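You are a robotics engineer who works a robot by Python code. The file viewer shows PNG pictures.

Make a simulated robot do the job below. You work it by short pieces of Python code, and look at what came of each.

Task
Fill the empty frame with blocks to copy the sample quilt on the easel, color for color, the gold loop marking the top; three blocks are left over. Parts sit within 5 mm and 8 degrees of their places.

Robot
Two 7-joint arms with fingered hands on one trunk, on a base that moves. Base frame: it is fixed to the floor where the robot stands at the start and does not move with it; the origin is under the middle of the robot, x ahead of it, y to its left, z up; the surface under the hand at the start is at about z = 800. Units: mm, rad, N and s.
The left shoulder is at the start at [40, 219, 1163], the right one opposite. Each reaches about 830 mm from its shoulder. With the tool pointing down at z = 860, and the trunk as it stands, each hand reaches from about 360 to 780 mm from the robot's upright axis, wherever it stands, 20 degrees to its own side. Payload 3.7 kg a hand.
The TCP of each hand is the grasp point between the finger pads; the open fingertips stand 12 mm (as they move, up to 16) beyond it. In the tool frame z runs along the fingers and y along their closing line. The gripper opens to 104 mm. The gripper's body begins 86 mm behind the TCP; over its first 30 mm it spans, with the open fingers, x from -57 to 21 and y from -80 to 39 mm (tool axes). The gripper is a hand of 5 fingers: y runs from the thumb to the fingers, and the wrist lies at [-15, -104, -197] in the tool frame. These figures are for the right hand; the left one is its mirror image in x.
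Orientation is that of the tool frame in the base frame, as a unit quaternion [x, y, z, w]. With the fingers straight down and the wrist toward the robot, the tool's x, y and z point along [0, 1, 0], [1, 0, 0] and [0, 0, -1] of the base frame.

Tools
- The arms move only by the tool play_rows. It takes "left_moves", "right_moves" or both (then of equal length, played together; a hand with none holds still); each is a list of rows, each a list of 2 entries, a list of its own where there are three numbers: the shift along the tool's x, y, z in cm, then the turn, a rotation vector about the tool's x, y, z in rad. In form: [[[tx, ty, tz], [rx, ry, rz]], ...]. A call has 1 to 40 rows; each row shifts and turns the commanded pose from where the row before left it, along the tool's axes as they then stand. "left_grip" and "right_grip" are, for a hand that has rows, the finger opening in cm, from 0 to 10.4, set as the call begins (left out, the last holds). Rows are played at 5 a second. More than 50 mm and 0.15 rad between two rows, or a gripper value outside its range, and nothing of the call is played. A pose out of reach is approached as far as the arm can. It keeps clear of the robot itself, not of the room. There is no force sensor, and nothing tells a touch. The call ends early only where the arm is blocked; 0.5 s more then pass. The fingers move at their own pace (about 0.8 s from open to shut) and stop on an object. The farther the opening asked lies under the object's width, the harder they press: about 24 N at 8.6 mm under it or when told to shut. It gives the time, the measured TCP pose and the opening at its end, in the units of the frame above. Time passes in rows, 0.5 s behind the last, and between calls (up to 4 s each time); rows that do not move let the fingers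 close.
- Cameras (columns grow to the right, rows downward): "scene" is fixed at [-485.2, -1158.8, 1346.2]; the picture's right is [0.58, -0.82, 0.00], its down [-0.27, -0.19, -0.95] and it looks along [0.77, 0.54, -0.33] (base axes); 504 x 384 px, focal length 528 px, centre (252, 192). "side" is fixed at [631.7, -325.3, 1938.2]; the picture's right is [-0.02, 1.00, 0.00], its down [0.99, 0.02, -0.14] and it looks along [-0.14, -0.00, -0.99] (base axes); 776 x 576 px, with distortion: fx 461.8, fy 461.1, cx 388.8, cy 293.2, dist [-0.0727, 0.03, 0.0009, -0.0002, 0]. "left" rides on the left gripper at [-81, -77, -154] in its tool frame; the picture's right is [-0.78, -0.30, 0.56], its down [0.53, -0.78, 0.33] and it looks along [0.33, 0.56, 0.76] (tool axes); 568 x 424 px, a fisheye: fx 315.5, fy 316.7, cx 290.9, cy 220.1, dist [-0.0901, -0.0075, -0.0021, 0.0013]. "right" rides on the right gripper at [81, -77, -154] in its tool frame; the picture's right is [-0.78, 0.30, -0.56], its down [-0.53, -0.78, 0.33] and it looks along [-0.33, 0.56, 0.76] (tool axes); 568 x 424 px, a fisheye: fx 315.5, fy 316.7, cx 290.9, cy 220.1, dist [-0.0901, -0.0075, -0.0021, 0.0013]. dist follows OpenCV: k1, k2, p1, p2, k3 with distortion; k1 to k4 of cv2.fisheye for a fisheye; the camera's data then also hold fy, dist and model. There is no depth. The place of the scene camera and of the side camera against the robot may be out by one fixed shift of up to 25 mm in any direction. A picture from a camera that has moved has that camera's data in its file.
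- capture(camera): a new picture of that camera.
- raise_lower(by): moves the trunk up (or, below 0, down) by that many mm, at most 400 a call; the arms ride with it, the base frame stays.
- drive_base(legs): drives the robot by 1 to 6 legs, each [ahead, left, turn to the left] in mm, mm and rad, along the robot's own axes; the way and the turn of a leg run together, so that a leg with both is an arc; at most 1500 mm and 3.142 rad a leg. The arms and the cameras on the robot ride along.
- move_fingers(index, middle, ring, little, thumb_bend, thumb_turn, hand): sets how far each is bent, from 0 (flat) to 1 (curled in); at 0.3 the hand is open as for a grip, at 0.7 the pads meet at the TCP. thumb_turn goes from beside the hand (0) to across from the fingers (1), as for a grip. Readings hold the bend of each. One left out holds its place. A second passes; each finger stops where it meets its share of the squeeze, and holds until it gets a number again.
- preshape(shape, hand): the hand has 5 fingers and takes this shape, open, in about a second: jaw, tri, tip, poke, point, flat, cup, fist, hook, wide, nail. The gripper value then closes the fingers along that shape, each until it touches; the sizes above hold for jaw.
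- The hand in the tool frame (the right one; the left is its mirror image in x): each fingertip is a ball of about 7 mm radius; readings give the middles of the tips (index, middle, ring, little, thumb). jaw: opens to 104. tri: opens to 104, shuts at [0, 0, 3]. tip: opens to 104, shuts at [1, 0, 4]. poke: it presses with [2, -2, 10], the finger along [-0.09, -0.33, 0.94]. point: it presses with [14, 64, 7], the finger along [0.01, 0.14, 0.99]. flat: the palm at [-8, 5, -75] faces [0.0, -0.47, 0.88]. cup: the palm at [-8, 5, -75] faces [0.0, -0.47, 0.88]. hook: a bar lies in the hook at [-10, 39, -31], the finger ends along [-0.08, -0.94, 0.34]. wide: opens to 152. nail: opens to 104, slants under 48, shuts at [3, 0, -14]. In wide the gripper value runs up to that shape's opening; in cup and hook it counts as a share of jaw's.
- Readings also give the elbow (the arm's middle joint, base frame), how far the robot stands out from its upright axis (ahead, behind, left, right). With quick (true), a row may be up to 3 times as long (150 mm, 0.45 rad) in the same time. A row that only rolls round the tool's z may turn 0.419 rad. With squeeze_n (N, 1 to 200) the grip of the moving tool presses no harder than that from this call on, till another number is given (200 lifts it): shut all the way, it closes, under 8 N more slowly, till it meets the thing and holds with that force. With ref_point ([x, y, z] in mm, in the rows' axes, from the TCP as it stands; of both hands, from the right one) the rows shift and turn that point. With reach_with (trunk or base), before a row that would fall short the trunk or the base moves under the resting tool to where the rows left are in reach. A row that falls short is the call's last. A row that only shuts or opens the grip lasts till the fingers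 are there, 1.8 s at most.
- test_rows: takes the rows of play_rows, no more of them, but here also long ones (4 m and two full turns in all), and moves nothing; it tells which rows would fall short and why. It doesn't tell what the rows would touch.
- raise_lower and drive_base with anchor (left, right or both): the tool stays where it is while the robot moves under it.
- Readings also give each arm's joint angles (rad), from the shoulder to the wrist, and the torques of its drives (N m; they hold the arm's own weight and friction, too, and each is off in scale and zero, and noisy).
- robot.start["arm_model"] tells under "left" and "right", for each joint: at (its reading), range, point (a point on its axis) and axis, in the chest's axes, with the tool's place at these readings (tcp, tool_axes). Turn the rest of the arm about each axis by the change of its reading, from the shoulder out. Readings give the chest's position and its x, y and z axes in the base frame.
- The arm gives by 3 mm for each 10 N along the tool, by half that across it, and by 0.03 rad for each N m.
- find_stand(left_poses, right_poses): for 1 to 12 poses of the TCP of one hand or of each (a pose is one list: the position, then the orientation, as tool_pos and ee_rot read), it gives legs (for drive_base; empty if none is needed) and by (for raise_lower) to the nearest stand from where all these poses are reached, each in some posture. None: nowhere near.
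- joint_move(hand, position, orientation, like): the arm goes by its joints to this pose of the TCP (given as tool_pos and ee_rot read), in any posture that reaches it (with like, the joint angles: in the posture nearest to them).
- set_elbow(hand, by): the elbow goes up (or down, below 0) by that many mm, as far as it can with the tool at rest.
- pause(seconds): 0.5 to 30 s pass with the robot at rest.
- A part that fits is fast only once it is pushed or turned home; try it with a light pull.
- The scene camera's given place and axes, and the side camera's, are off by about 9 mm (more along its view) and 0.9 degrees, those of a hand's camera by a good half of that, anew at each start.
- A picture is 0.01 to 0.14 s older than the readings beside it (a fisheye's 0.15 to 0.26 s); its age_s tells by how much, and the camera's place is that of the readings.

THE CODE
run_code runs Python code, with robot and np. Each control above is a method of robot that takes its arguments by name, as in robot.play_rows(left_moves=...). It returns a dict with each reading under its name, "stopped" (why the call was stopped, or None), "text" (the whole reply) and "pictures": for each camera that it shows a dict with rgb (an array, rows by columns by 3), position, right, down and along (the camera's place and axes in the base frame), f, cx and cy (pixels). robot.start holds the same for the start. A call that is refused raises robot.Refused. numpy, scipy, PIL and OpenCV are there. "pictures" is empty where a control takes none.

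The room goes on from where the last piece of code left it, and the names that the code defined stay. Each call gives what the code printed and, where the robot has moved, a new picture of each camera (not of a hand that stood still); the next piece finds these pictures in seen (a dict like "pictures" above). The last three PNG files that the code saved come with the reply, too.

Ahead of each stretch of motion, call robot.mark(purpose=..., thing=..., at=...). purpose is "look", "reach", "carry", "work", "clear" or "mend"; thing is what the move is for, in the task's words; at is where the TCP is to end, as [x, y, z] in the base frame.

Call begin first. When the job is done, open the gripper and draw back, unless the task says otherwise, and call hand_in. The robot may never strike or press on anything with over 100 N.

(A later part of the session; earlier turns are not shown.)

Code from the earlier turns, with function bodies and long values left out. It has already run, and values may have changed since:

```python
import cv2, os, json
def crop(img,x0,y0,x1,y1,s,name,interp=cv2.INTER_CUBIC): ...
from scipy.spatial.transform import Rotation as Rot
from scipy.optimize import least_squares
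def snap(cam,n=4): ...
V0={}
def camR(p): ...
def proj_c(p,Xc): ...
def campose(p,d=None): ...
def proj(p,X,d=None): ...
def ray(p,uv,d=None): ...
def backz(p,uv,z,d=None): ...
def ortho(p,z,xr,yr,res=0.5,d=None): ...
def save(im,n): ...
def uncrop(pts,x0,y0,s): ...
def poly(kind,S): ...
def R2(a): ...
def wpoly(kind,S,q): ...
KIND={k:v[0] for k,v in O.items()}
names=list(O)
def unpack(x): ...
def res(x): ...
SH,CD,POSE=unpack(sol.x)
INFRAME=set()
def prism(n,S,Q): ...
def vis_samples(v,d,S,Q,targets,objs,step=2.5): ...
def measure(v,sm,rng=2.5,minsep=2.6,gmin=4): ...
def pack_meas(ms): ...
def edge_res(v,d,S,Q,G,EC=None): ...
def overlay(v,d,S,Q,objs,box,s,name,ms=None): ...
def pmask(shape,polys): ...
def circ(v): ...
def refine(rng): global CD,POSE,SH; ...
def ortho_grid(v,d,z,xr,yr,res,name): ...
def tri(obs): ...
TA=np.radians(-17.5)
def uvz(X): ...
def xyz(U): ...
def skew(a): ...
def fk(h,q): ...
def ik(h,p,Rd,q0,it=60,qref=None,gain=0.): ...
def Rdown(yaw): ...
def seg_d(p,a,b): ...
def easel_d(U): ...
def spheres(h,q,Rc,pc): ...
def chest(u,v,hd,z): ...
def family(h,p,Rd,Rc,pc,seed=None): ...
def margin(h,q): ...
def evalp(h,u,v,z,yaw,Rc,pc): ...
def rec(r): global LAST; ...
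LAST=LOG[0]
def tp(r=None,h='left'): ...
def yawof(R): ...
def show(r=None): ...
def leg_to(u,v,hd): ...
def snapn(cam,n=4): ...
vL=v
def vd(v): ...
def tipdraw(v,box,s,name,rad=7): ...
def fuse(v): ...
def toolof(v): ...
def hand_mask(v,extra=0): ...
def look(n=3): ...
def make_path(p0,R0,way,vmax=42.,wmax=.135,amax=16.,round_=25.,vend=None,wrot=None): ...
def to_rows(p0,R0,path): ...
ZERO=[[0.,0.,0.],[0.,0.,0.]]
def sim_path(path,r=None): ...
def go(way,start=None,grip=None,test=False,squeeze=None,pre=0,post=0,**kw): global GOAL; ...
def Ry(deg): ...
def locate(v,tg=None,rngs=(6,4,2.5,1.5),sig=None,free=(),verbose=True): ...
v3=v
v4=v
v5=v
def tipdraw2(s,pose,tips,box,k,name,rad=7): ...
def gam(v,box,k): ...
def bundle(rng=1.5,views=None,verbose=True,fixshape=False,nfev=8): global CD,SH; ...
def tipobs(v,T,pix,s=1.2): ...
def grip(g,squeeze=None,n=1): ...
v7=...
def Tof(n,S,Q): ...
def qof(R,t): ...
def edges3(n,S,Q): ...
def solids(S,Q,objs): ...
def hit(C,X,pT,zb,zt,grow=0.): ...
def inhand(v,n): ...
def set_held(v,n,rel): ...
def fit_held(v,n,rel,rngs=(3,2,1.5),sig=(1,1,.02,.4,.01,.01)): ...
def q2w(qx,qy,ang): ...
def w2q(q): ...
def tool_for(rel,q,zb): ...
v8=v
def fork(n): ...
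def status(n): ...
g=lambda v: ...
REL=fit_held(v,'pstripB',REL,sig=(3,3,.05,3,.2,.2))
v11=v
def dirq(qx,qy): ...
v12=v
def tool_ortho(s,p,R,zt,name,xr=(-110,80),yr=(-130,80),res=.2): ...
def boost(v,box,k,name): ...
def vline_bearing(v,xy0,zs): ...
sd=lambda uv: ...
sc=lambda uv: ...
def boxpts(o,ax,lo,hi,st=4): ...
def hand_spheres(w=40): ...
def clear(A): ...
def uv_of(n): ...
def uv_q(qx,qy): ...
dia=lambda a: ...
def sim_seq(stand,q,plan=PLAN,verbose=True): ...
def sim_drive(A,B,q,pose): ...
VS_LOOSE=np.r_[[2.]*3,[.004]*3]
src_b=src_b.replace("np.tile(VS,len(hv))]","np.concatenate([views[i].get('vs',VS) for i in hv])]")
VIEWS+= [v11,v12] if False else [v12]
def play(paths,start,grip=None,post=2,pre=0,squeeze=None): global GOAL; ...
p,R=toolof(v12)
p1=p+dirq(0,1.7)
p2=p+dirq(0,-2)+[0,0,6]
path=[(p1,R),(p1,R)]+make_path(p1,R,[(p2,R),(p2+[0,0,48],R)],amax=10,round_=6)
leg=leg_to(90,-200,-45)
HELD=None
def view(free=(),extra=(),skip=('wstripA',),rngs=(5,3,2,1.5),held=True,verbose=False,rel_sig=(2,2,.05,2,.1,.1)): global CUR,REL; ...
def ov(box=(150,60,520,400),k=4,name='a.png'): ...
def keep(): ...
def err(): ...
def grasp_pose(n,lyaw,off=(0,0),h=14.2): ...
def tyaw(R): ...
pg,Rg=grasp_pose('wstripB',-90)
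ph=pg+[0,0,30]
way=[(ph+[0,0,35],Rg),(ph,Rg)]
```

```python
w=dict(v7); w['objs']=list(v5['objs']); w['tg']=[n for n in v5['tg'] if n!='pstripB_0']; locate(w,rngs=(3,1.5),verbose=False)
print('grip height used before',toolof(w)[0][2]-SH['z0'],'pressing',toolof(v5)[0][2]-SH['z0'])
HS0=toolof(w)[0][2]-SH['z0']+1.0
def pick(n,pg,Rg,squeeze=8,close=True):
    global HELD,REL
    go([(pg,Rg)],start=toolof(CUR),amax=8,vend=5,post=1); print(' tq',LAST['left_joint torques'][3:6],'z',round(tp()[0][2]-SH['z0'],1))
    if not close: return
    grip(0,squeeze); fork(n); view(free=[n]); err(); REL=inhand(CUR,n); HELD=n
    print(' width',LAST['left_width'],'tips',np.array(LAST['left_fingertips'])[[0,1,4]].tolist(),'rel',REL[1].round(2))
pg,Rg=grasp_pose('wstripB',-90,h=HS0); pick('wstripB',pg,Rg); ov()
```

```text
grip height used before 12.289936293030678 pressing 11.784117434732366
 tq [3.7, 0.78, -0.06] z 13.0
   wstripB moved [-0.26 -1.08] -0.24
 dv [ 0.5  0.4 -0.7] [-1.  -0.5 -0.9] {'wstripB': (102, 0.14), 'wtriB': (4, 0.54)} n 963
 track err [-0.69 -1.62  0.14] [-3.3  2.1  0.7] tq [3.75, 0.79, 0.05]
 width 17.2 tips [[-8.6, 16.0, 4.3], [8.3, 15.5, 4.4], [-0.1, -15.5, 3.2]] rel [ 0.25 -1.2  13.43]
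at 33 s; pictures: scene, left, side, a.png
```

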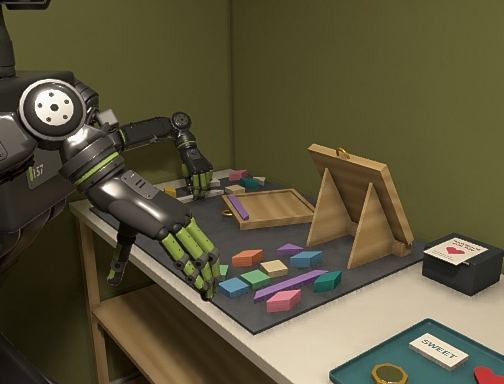

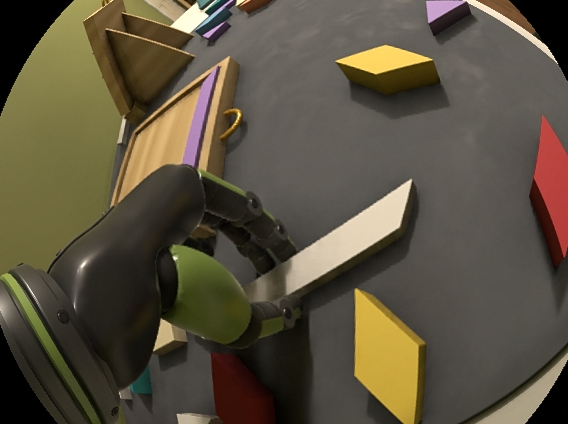

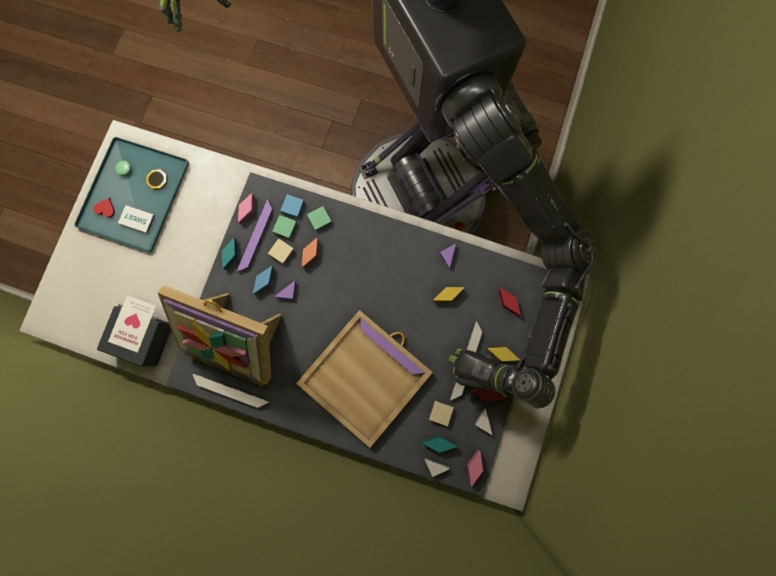

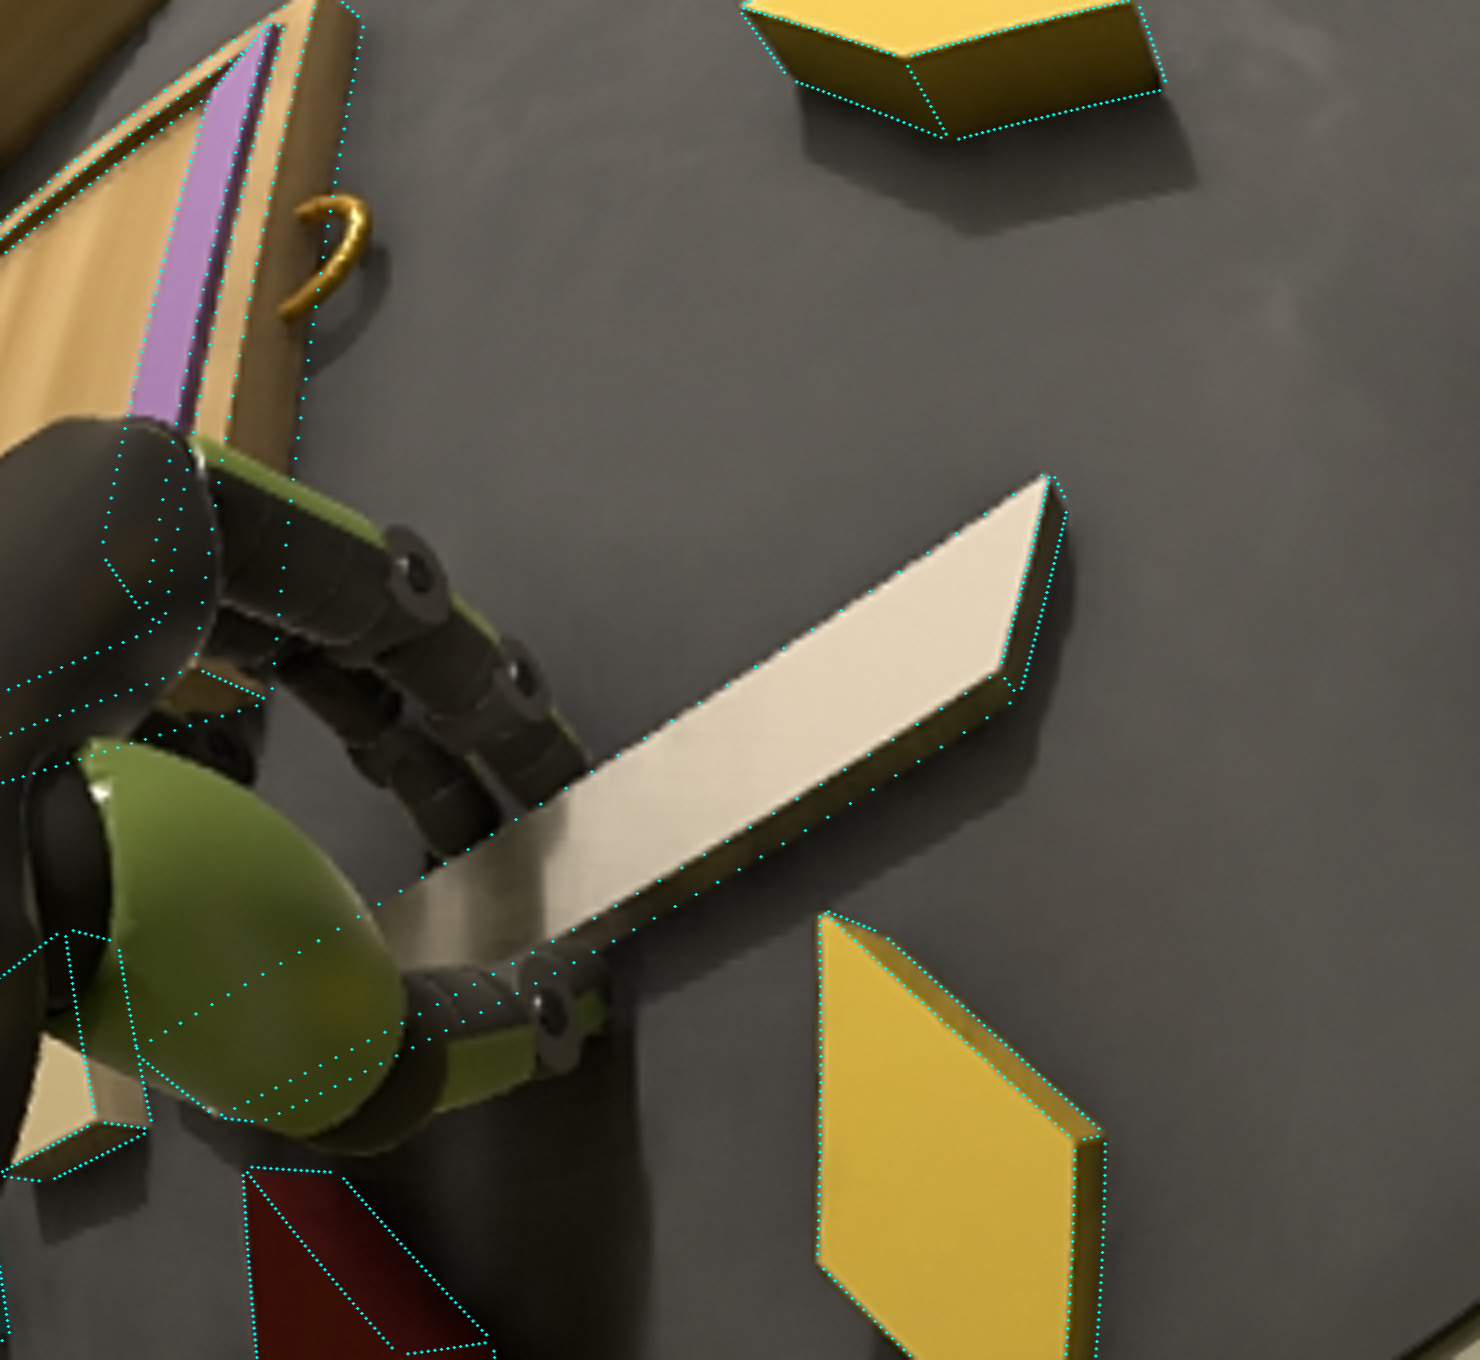

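```python
def sep(P,Q):
    """signed separation of two convex polygons (negative: overlap)"""
    best=-1e9
    for A,B in((P,Q),(Q,P)):
        e=np.roll(A,-1,0)-A; nn=np.c_[e[:,1],-e[:,0]]; nn/=np.linalg.norm(nn,axis=1)[:,None]
        best=max(best,((B@nn.T).min(0)-(nn*A).sum(1)).max())
    if best<=0: return best
    return min(min(seg_d(A,B[i],B[(i+1)%len(B)]).min() for i in range(len(B))) for A,B in((P,Q),(Q,P)))
def foot(n,q=None): return wpoly(KIND[n],SH,POSE[n] if q is None else q)[0]
def placed(): return [n for n in names if n in INFRAME and n!=HELD]
def gaps(n,q=None,lim=4):
    P=foot(n,q); out={m:sep(P,foot(m)) for m in placed() if m!=n}
    L=np.array([w2q(np.r_[a,0])[:2] for a in P]); h=SH['Fi']/2
    out.update(wR=h-L[:,0].max(),wL=h+L[:,0].min(),wT=h-L[:,1].max(),wB=h+L[:,1].min())
    return {k:round(float(x),2) for k,x in out.items() if x<lim}
def status(n):
    q=POSE[n]; print(' ',n,'quilt',w2q(q).round(2),'bottom',round(float(Tof(n,SH,POSE)[1][2]-SH['z0']),2),'tilt',None if len(q)<6 else (R2(-q[2])@q[4:]*57.3).round(2),gaps(n))
def carry(tq,hb,thing,via=(),lift=45,over=20,test=False,free=(),**kw):
    p,R=toolof(CUR); ph,Rh=tool_for(REL,tq,SH['z0']+hb)
    way=[(p+[0,0,lift],R)]+list(via)+[(ph+[0,0,over],Rh),(ph,Rh)]; kw=dict(dict(vmax=38,round_=30,amax=10,vend=6),**kw)
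    print(' to',uvz(ph).round(),tyaw(Rh))
    if test: return go(way,start=(p,R),test=True,**kw)
    robot.mark(purpose='carry',thing=thing,at=[*(ph-[0,0,10]).round()])
    go(way,start=(p,R),post=2,**kw); show(); view(free=free); err(); status(HELD)
SB_=SH['Fi']/2-SH['w']/2; tq=q2w(-SB_+.8,0,-90); print(gaps('wstripB',tq))
carry(tq,34,'white border strip',test=True)
carry(tq,34,'white border strip',free=['pstripB']); ov()
```

```text
{'pstripB': 1.44, 'wL': 0.8, 'wT': 1.37, 'wB': 1.37}
 to [ 737. -233.  857.] -111.4
15 rows every row is in reach (np.True_, 0.31, {'far': 127, 'left': 70, 'easel': 74, 'table': 98}, array([ 0.66,  0.94, -0.33,  1.14,  1.58, -1.54, -1.29]))
 to [ 737. -233.  857.] -111.4
t 37.3 stopped None | tcp [ 632.7 -443.2  854.2] uvz [ 736.7 -232.4  854.2] yaw -111.65 tilt [-0.22  0.08] w 16.1
  q [ 0.63  0.94 -0.29  1.15  1.55 -1.56 -1.3 ] elbow [ 539.   12. 1021.] base [  82. -201.] -44.9 chest z 1162.5 {'far': 127, 'left': 235, 'easel': 80, 'table': 116}
  tips [[-8.9, 15.4, 3.4], [8.8, 14.8, 4.2], [24.7, -5.2, -64.8], [36.8, -6.0, -70.8], [-0.1, -15.5, 3.2]] [0.63, 0.64, 1.0, 1.0, 0.64, 1.0]
   pstripB moved [-0.23  0.36] 0.05
 dv [ 0.1 -1.1  0.9] [-0.4 -1.2 -1. ] {'pstripB': (81, 0.31)} n 604
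 held moved xyz [-0.53 -0.6  -0.41] yaw,tilt mrad [ 33.8  29.9 -17.7] n 106 med 0.07
 track err [-1.26 -0.99 -3.68] [ 4.3 -1.2 -4.9] tq [4.18, 0.94, 0.09]
  wstripB quilt [-92.04   0.41 -88.34] bottom 29.91 tilt [2.21 0.34] {'wL': -4.4, 'wT': 1.31, 'wB': 1.51}
at 37 s; pictures: scene, left, side, a.png
```

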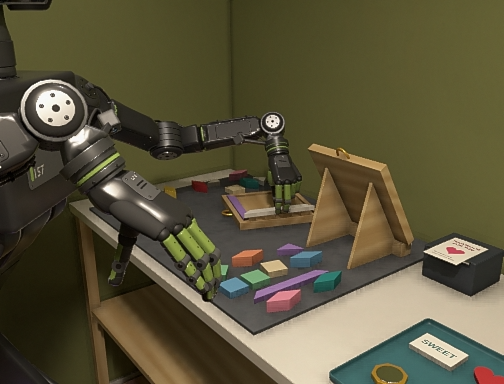

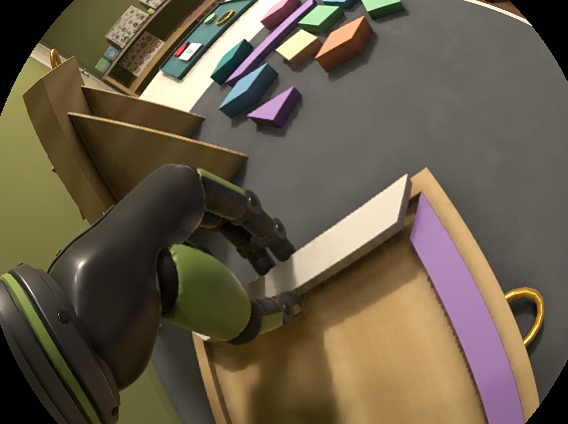

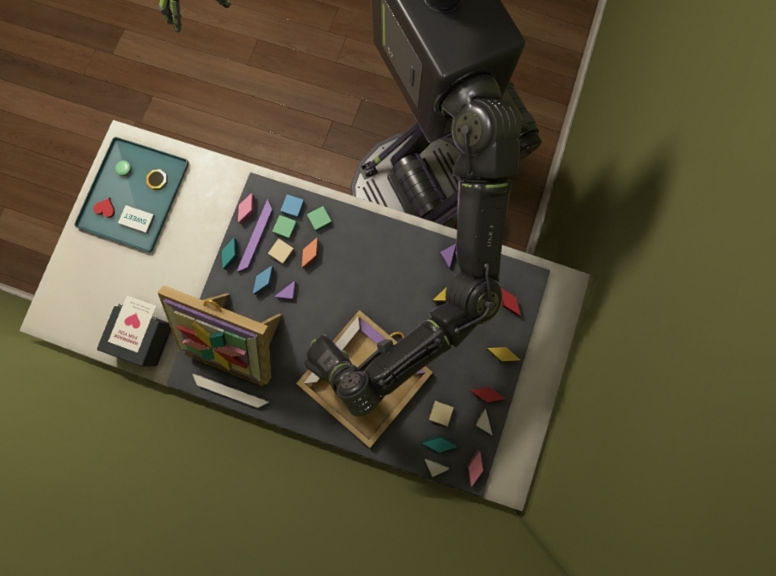

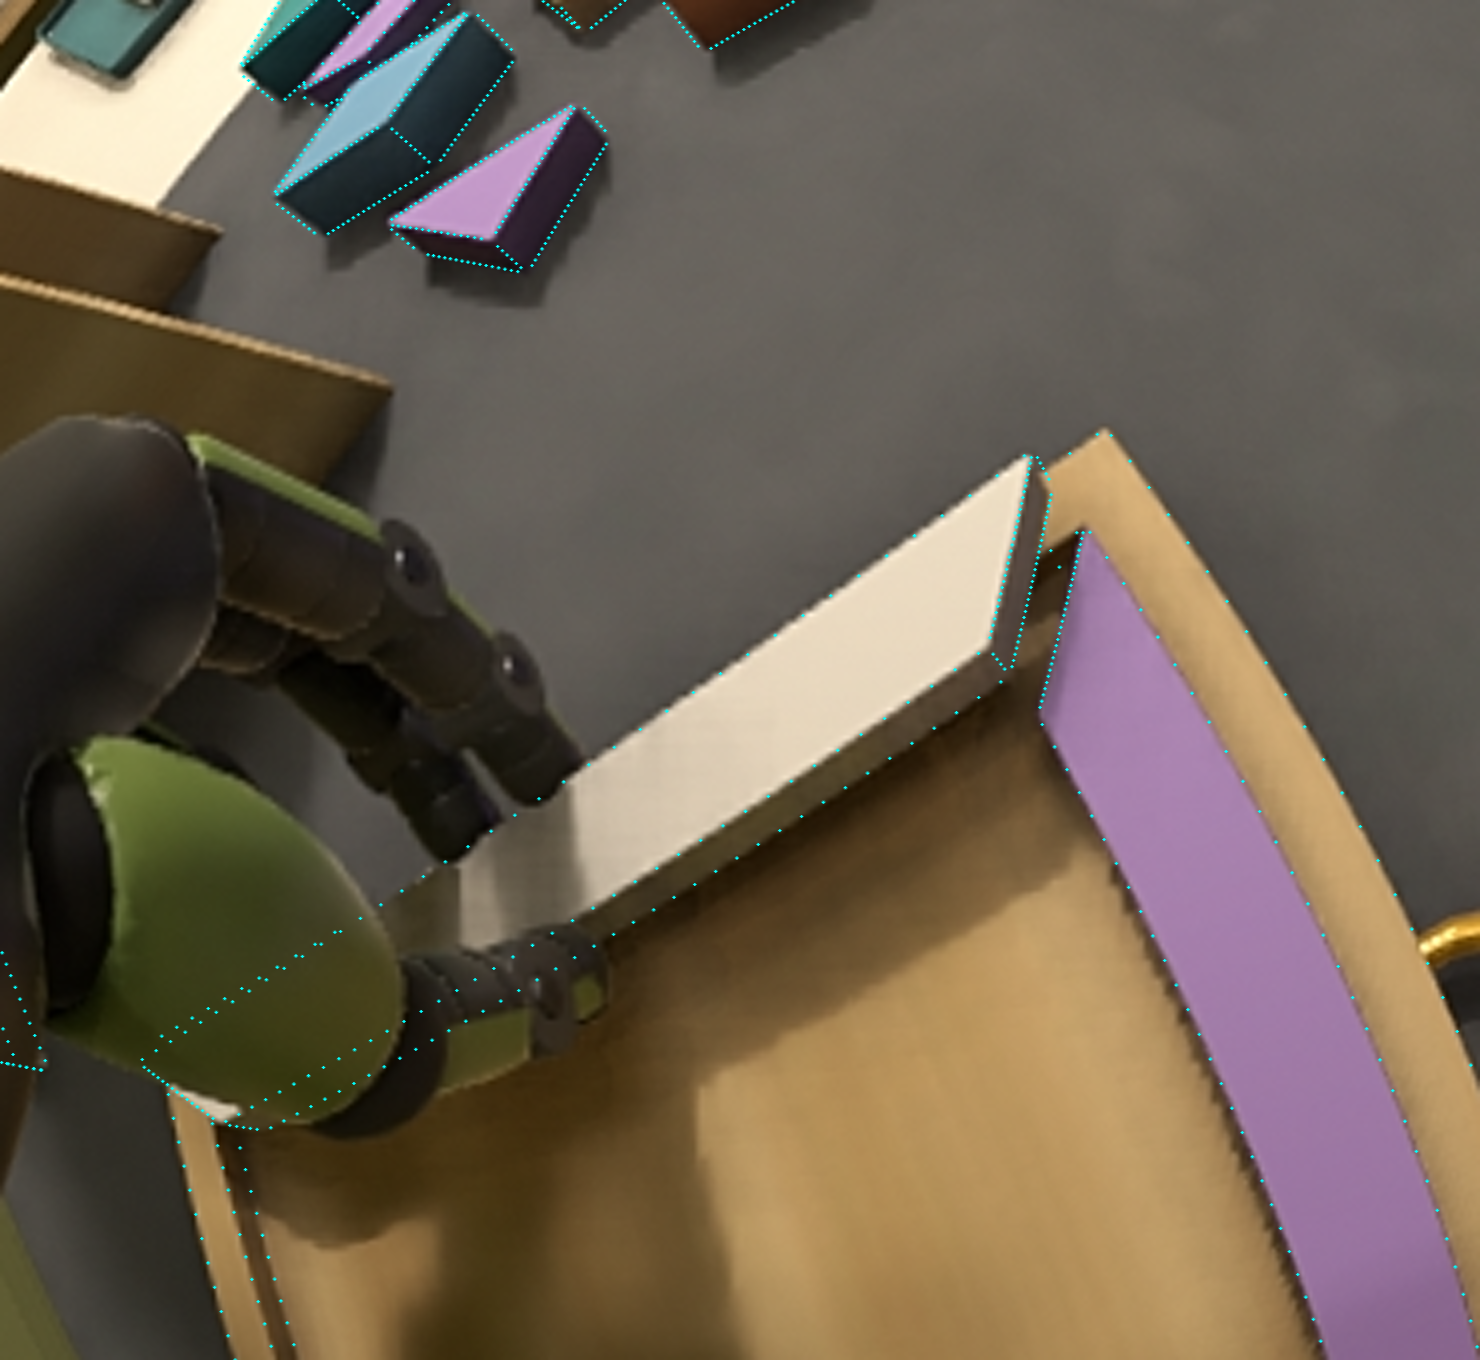

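```python
keep()
for k in range(2): bundle(1.5,verbose=k==1)
REL=fit_held(CUR,HELD,REL,sig=(2,2,.05,2,.1,.1)); status(HELD); status('pstripB')
def lower(tq,hb,level=None,free=(),look_=True,keeptilt=False,**kw):
    """square up the held block (first, if 'level' is given) and lower its bottom to hb"""
    p,R=toolof(CUR); pd,Rd=tool_for(REL,tq,SH['z0']+hb); path=[]
    if level is not None:
        pl=pd+[0,0,level-hb]; path=make_path(p,R,[(pl,Rd)],amax=5); path+=make_path(pl,Rd,[(pd,Rd)],amax=4)
    else: path=make_path(p,R,[(pd,Rd)],amax=4)
    play(path,(p,R),post=2)
    if look_: view(free=free); err(); status(HELD)
SB_=SH['Fi']/2-SH['w']/2; tq=q2w(-SB_+.9,-.1,-90); print(gaps('wstripB',tq))
lower(tq,21.2,level=28.5); ov()
```

```text
{'z0': 809.61, 'sd': 44.97, 'hd': 23.47, 'ss': 45.44, 'hs': 15.36, 'st': 44.92, 'ht': 15.47, 'L': 199.63, 'w': 21.35, 'hb': 11.46, 'Fo': 227.25, 'Fi': 202.57, 'hf': 21.72, 'ff': 15.28}
 med [0.09, 0.09, 0.08, 0.14, 0.08, 0.11, 0.08, 0.09, 0.09, 0.09, 0.09, 0.09, 0.08, 0.09] left [ 6.82  0.08 -2.7 ] [-4.7 -4.5 -2. ] sd z0 0.61 frame [ 690.9  -373.28] -39.14
 tips [ 0.  -0.3  0.4  0.1  0.2  0.6 -1.4 -0.7  0.4  0.2  1.1  0.4 -1.1 -0.5  0.2  1.   0.5  0.9 -0.9  0.8  0.3  0.9  1.1 -0.9 -0.3 -0.6]
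 held moved xyz [ 0.01 -0.18 -0.3 ] yaw,tilt mrad [0.1 0.2 0.9] n 89 med 0.07
  wstripB quilt [-91.73   0.42 -88.35] bottom 29.97 tilt [2.18 0.41] {'wL': -4.0, 'wT': 1.4, 'wB': 1.62}
  pstripB quilt [   1.09   90.24 -180.  ] bottom 15.28 tilt None {'wR': 0.38, 'wL': 2.55, 'wT': 0.36}
{'pstripB': 2.01, 'wL': 0.9, 'wT': 1.57, 'wB': 1.37}
 dv [ 0.  -0.8 -0.8] [-0.3 -1.5  0.3] {'pstripB': (79, 0.36)} n 610
 held moved xyz [-0.19  0.18  0.13] yaw,tilt mrad [-19.9  25.1  26.2] n 87 med 0.1
 track err [0.61 1.26 1.56] [ 5.5  1.  -0.5] tq [4.2, 0.76, 0.03]
  wstripB quilt [-88.27   0.55 -91.17] bottom 22.89 tilt [0.33 2.33] {'pstripB': -1.04, 'wL': 0.31, 'wT': 0.72, 'wB': 2.25}
at 39 s; pictures: scene, left, side, a.png
```

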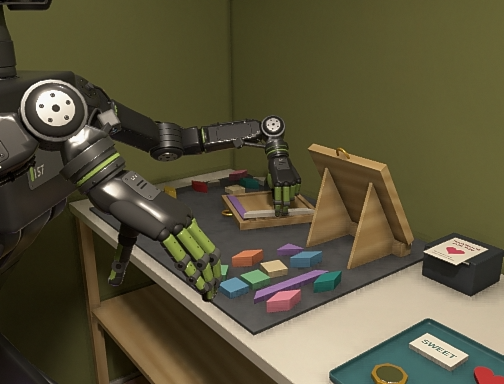

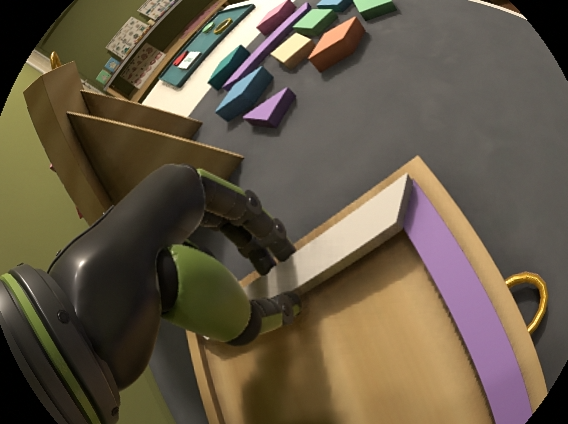

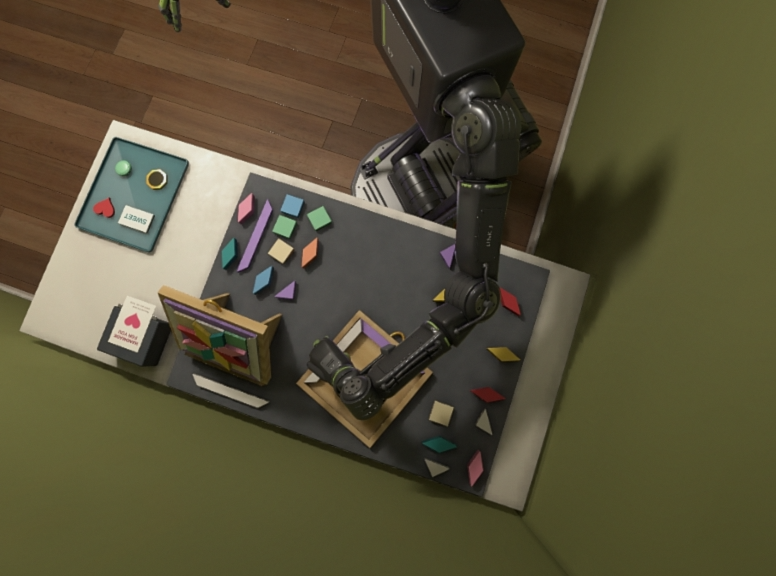

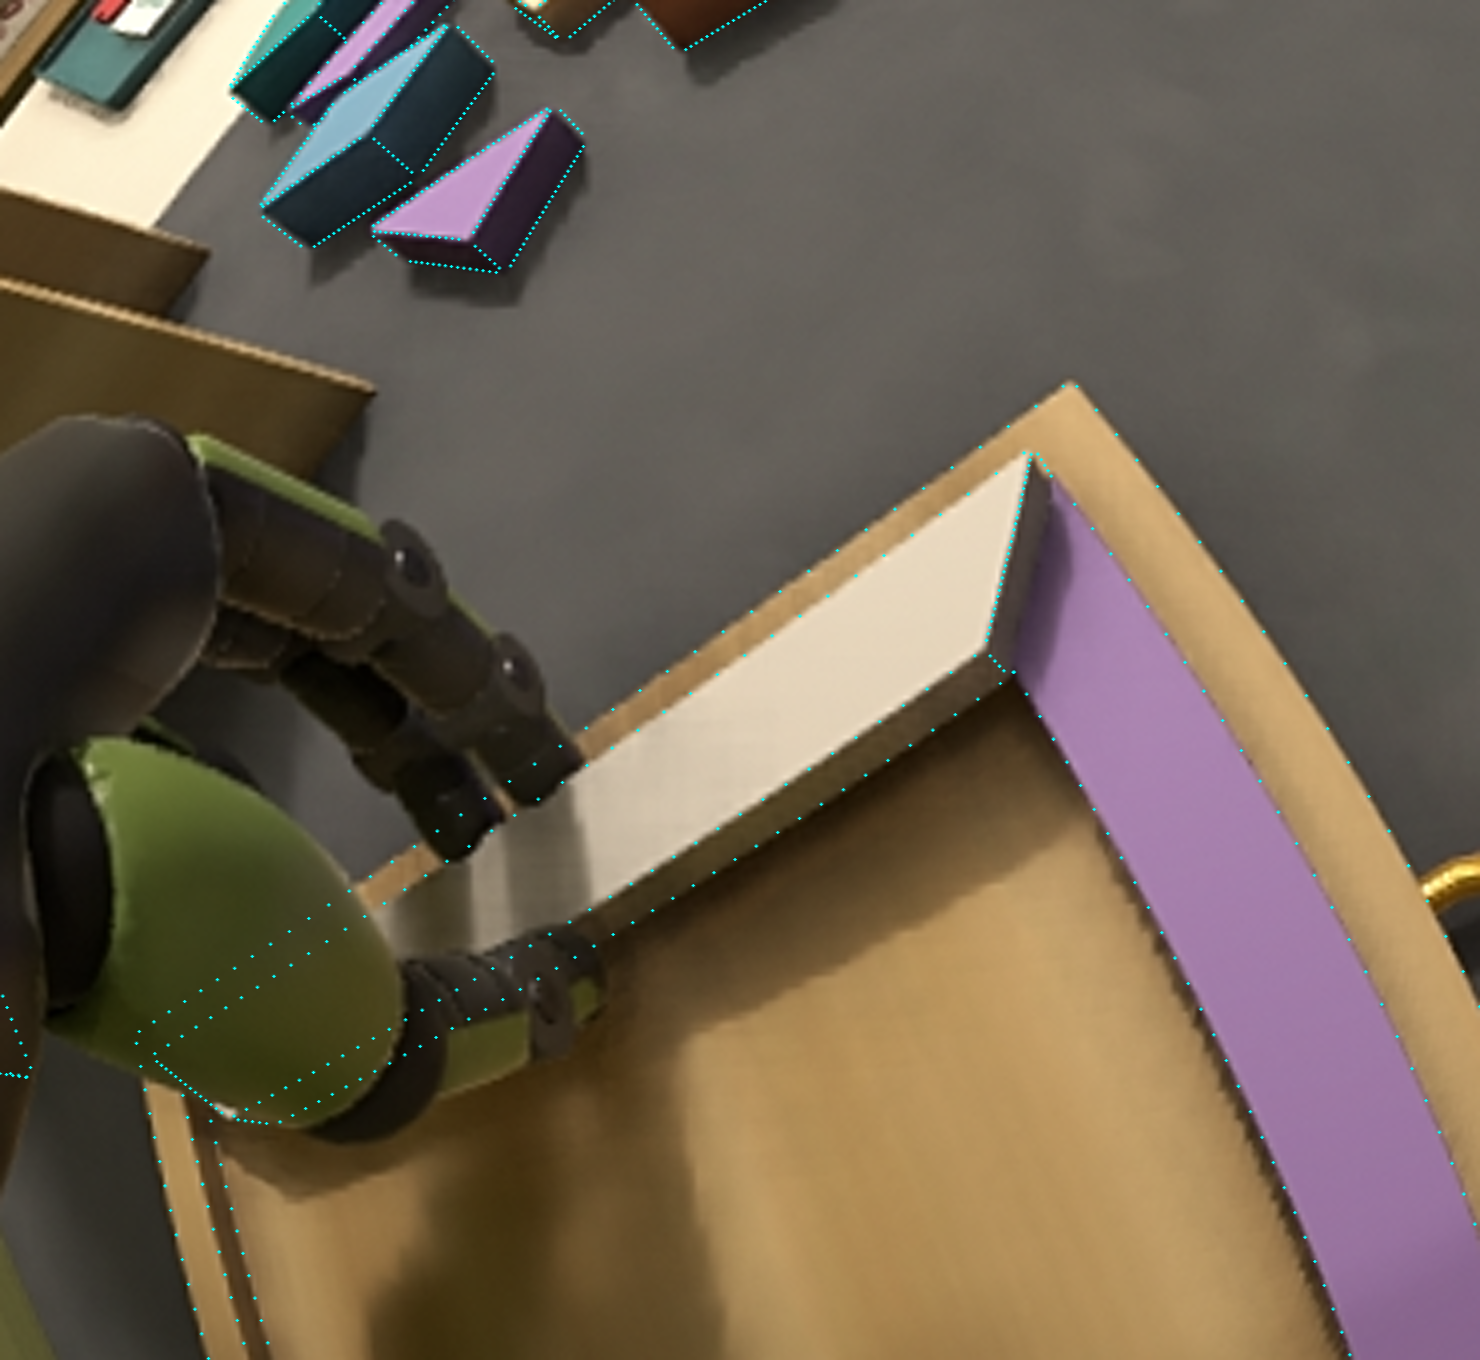

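```python
prev=VIEWS[-1]
save(np.vstack([np.hstack([gam(w,(360,160,440,250),8) for w in (prev,CUR)]),np.hstack([gam(w,(180,300,260,360),8) for w in (prev,CUR)])]),'a.png')
def robot_mask(s,pose,w,grow=2):
    p,R=pose; m=np.zeros(s['rgb'].shape[:2],np.uint8); C=campose(s,vd(s))[1]; A=hand_spheres(w)
    tips=np.array(LAST['left_fingertips'],float)
    segs=[(A[12],A[14]),(A[14],np.r_[tips[1],8]),(A[13],A[15]),(A[15],np.r_[tips[0],8]),(A[12],A[6]),(A[13],A[5]),(A[9],A[10]),(A[10],A[11]),(A[11],np.r_[tips[4],8]),(A[16],A[7]),(A[17],A[7]),(A[16],np.r_[tips[2],9]),(A[18],A[1]*[1,1,1,.25])]+[(a,a) for a in A]
    S_=[np.r_[R@(a+(b-a)*t)[:3]+p,(a+(b-a)*t)[3]] for a,b in segs for t in np.linspace(0,1,5)]
    arm=spheres('left',np.array(LAST['left_joint angles']),np.array(LAST['chest axes']).T,np.array(LAST['chest position']))[:8]
    S_+=[a+(b-a)*t for a,b in zip(arm[:-1],arm[1:]) for t in(0,.5)]
    for a in S_:
        u=proj(s,a[:3],vd(s)); cv2.circle(m,(int(u[0]*4),int(u[1]*4)),int(4*(grow*.5+(a[3]+grow)*s['f']/np.linalg.norm(a[:3]-C))),1,-1,8,2)
    return m>0
def fixedview(cam,pose=None):
    s=snapn(cam,3); s['objs']=list(names); s['mask']=robot_mask(s,pose or toolof(CUR),LAST['left_width'])
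    if cam=='scene': s['mask']|=V0['scene']['mask']
    return s
s=fixedview('scene'); a=overlay(s,vd(s),SH,POSE,names,(215,175,320,235),13,None); b=crop(s['rgb'],215,175,320,235,13,'b.png')
mk=cv2.resize(s['mask'][175:235,215:320].astype(np.uint8),None,fx=13,fy=13,interpolation=0)>0; a[mk]=a[mk]*.8+[40,0,0]; save(np.vstack([a,b]),'b.png')
```

```text
at 39 s; pictures: a.png, b.png
```

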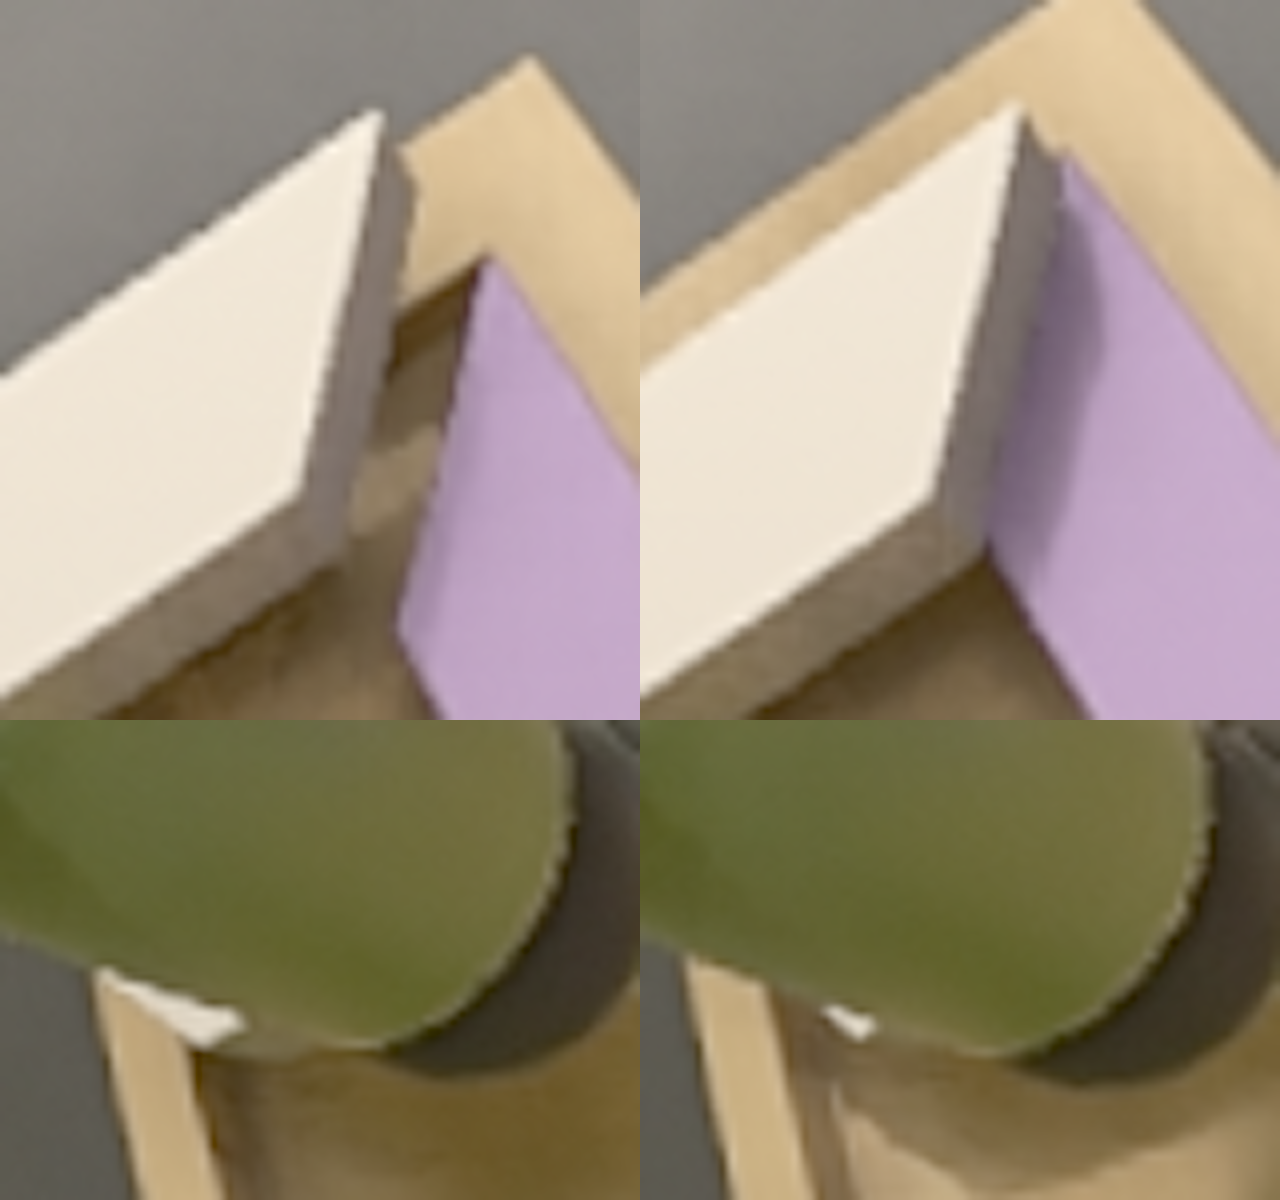

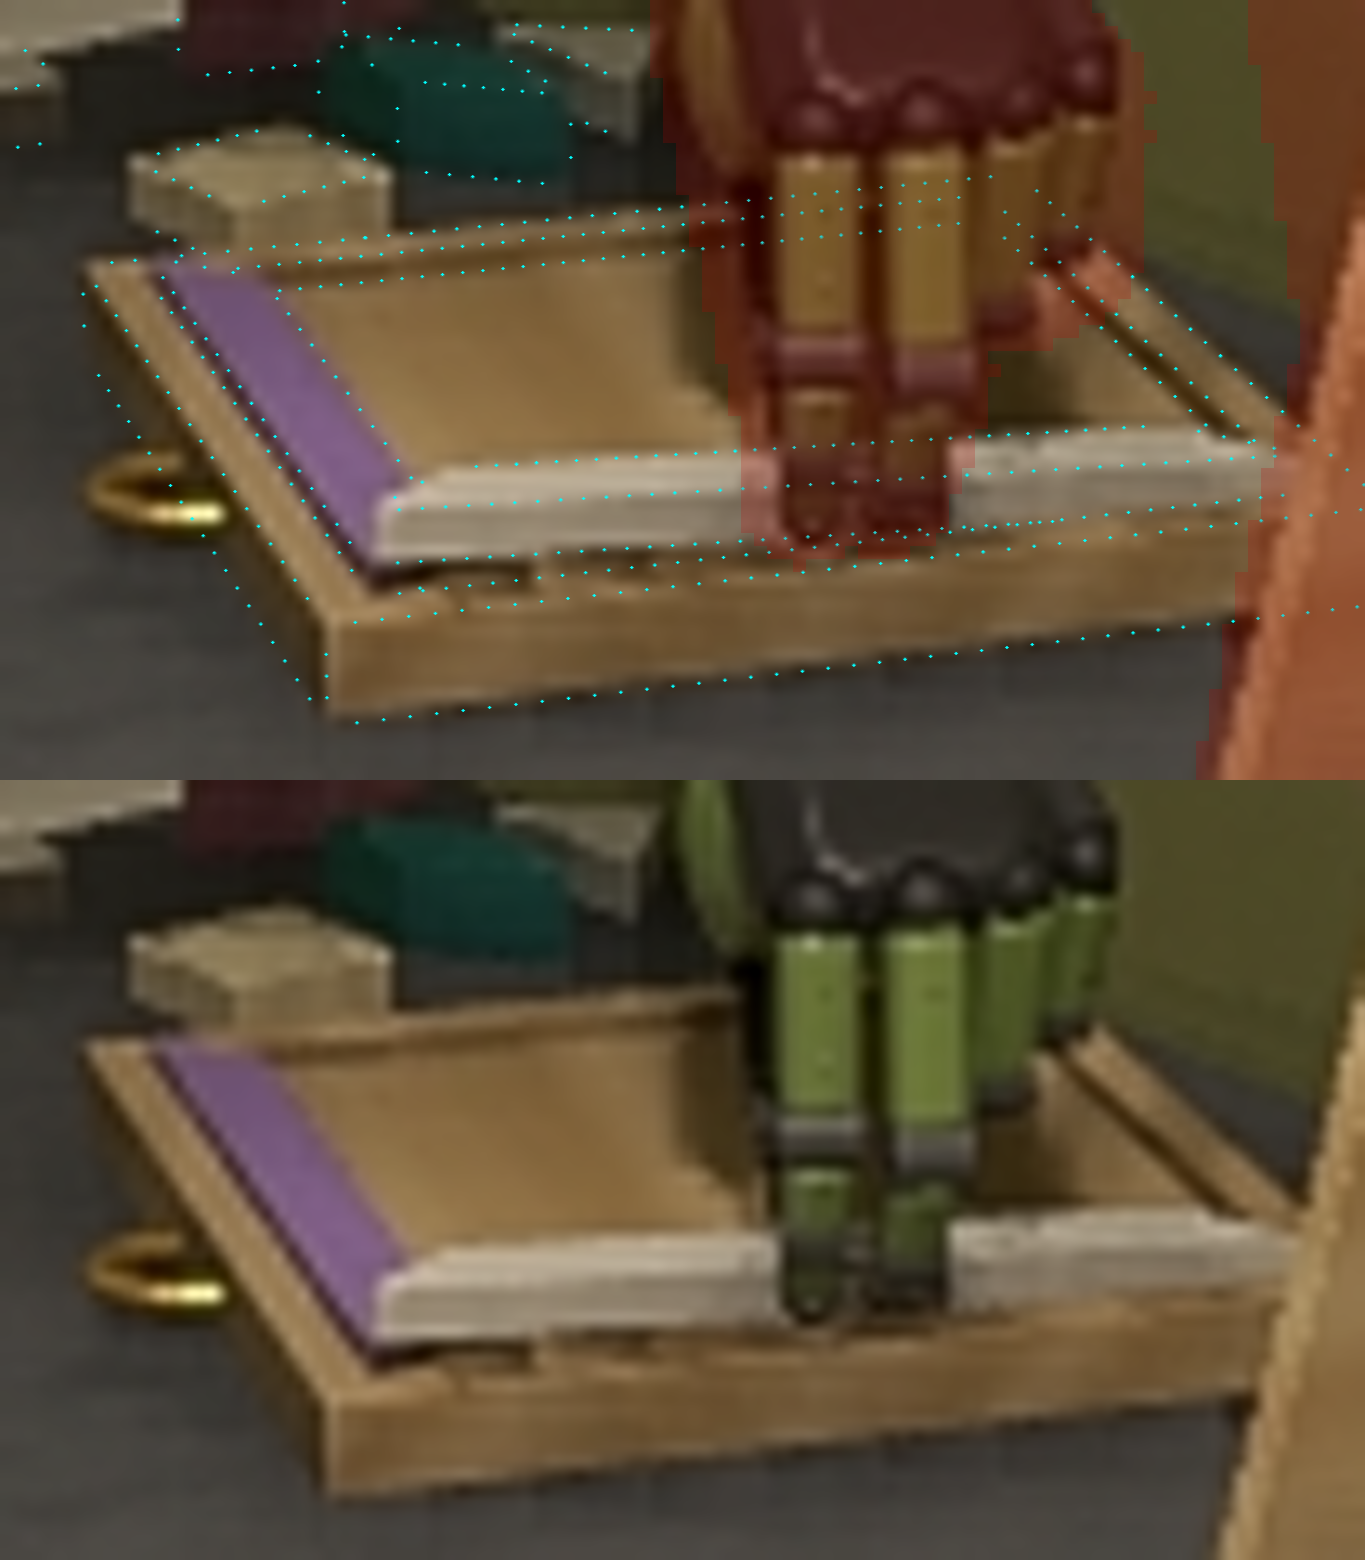

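```python
def fit_held(v,n,rel,rngs=(3,2,1.5),sig=(1,1,.02,.4,.01,.01),fixed=None):
    set_held(v,n,rel); q0=POSE[n].copy()
    if fixed is None: fixed=[fixedview(c,toolof(v)) for c in('scene','side')] if KIND[n]=='B' else []
    for rng in rngs:
        G=pack_meas(measure(v,vis_samples(v,vd(v),SH,POSE,[n],v['objs']),rng))
        GF=[pack_meas(measure(s,vis_samples(s,vd(s),SH,POSE,[n],s['objs'],step=1.5),1.2,minsep=2.2)) for s in fixed] if rng<4 else []
        def res(x):
            r=np.concatenate([edge_res(v,vd(v),SH,{n:x},G)/.4]+[edge_res(s,vd(s),SH,{n:x},g)/.3 for s,g in zip(fixed,GF)]); c=max(1,rng/1.5); return np.r_[np.sign(r)*c*np.sqrt(np.log1p((r/c)**2)),(x-q0)/sig]
        s_=least_squares(res,POSE[n],x_scale='jac',max_nfev=20); POSE[n]=s_.x
    d=POSE[n]-q0; cv=np.sqrt(np.diag(np.linalg.inv(s_.jac.T@s_.jac)))
    print(' held moved xyz',d[[0,1,3]].round(2),'yaw,tilt deg',(d[[2,4,5]]*57.3).round(2),'n',len(G[n][0]),'med',np.median(np.abs(edge_res(v,vd(v),SH,POSE,G))).round(2),[(len(g[n][0]),np.median(np.abs(edge_res(s,vd(s),SH,POSE,g))).round(2)) for s,g in zip(fixed,GF) if g],'sd z,yaw',cv[3].round(2),(cv[2]*57.3).round(2))
    return inhand(v,n)
REL=fit_held(CUR,HELD,REL,sig=(2,2,.05,2,.1,.1)); status(HELD)
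def nudge(dq=(0,0),dyaw=0,dz=0,look_=True,free=(),post=2):
    """shift the hand by dq (quilt axes) and dz, turning about the held block's middle"""
    p,R=toolof(CUR); c=Tof(HELD,SH,POSE)[1] if HELD else p; Rz=Rot.from_euler('z',dyaw,degrees=True).as_matrix()
    play(make_path(p,R,[(c+Rz@(p-c)+dirq(*dq)+[0,0,dz],Rz@R)],amax=3),(p,R),post=post)
    if look_:
        view(free=free); err()
        if HELD: status(HELD)
w=w2q(POSE[HELD]); nudge((-89.4-w[0],-.1-w[1]),-90.45-w[2],-.6); ov()
```

```text
held moved xyz [-0.01  0.15 -0.05] yaw,tilt deg [-0.12  0.4   0.05] n 91 med 0.08 [(65, np.float64(0.09)), (48, np.float64(0.2))] sd z,yaw 0.11 0.08
  wstripB quilt [-88.16   0.65 -91.29] bottom 22.84 tilt [0.59 2.62] {'pstripB': -1.35, 'wL': 0.21, 'wT': 0.61, 'wB': 2.38}
 dv [-0.7 -0.1 -0.3] [ 0.8 -3.2  0.6] {'pstripB': (80, 0.31)} n 594
 held moved xyz [ 0.35 -0.28  0.02] yaw,tilt deg [-0.09 -1.56 -1.25] n 87 med 0.07 [(62, np.float64(0.1)), (47, np.float64(0.13))] sd z,yaw 0.11 0.07
 track err [-0.12  0.14 -0.82] [-1.5 -1.5 -0.2] tq [4.36, 0.82, 0.16]
  wstripB quilt [-89.36  -0.4  -90.55] bottom 21.43 tilt [0.18 0.54] {'pstripB': 1.24, 'wL': 0.29, 'wT': 1.77, 'wB': 1.17}
at 40 s; pictures: scene, side, a.png
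```

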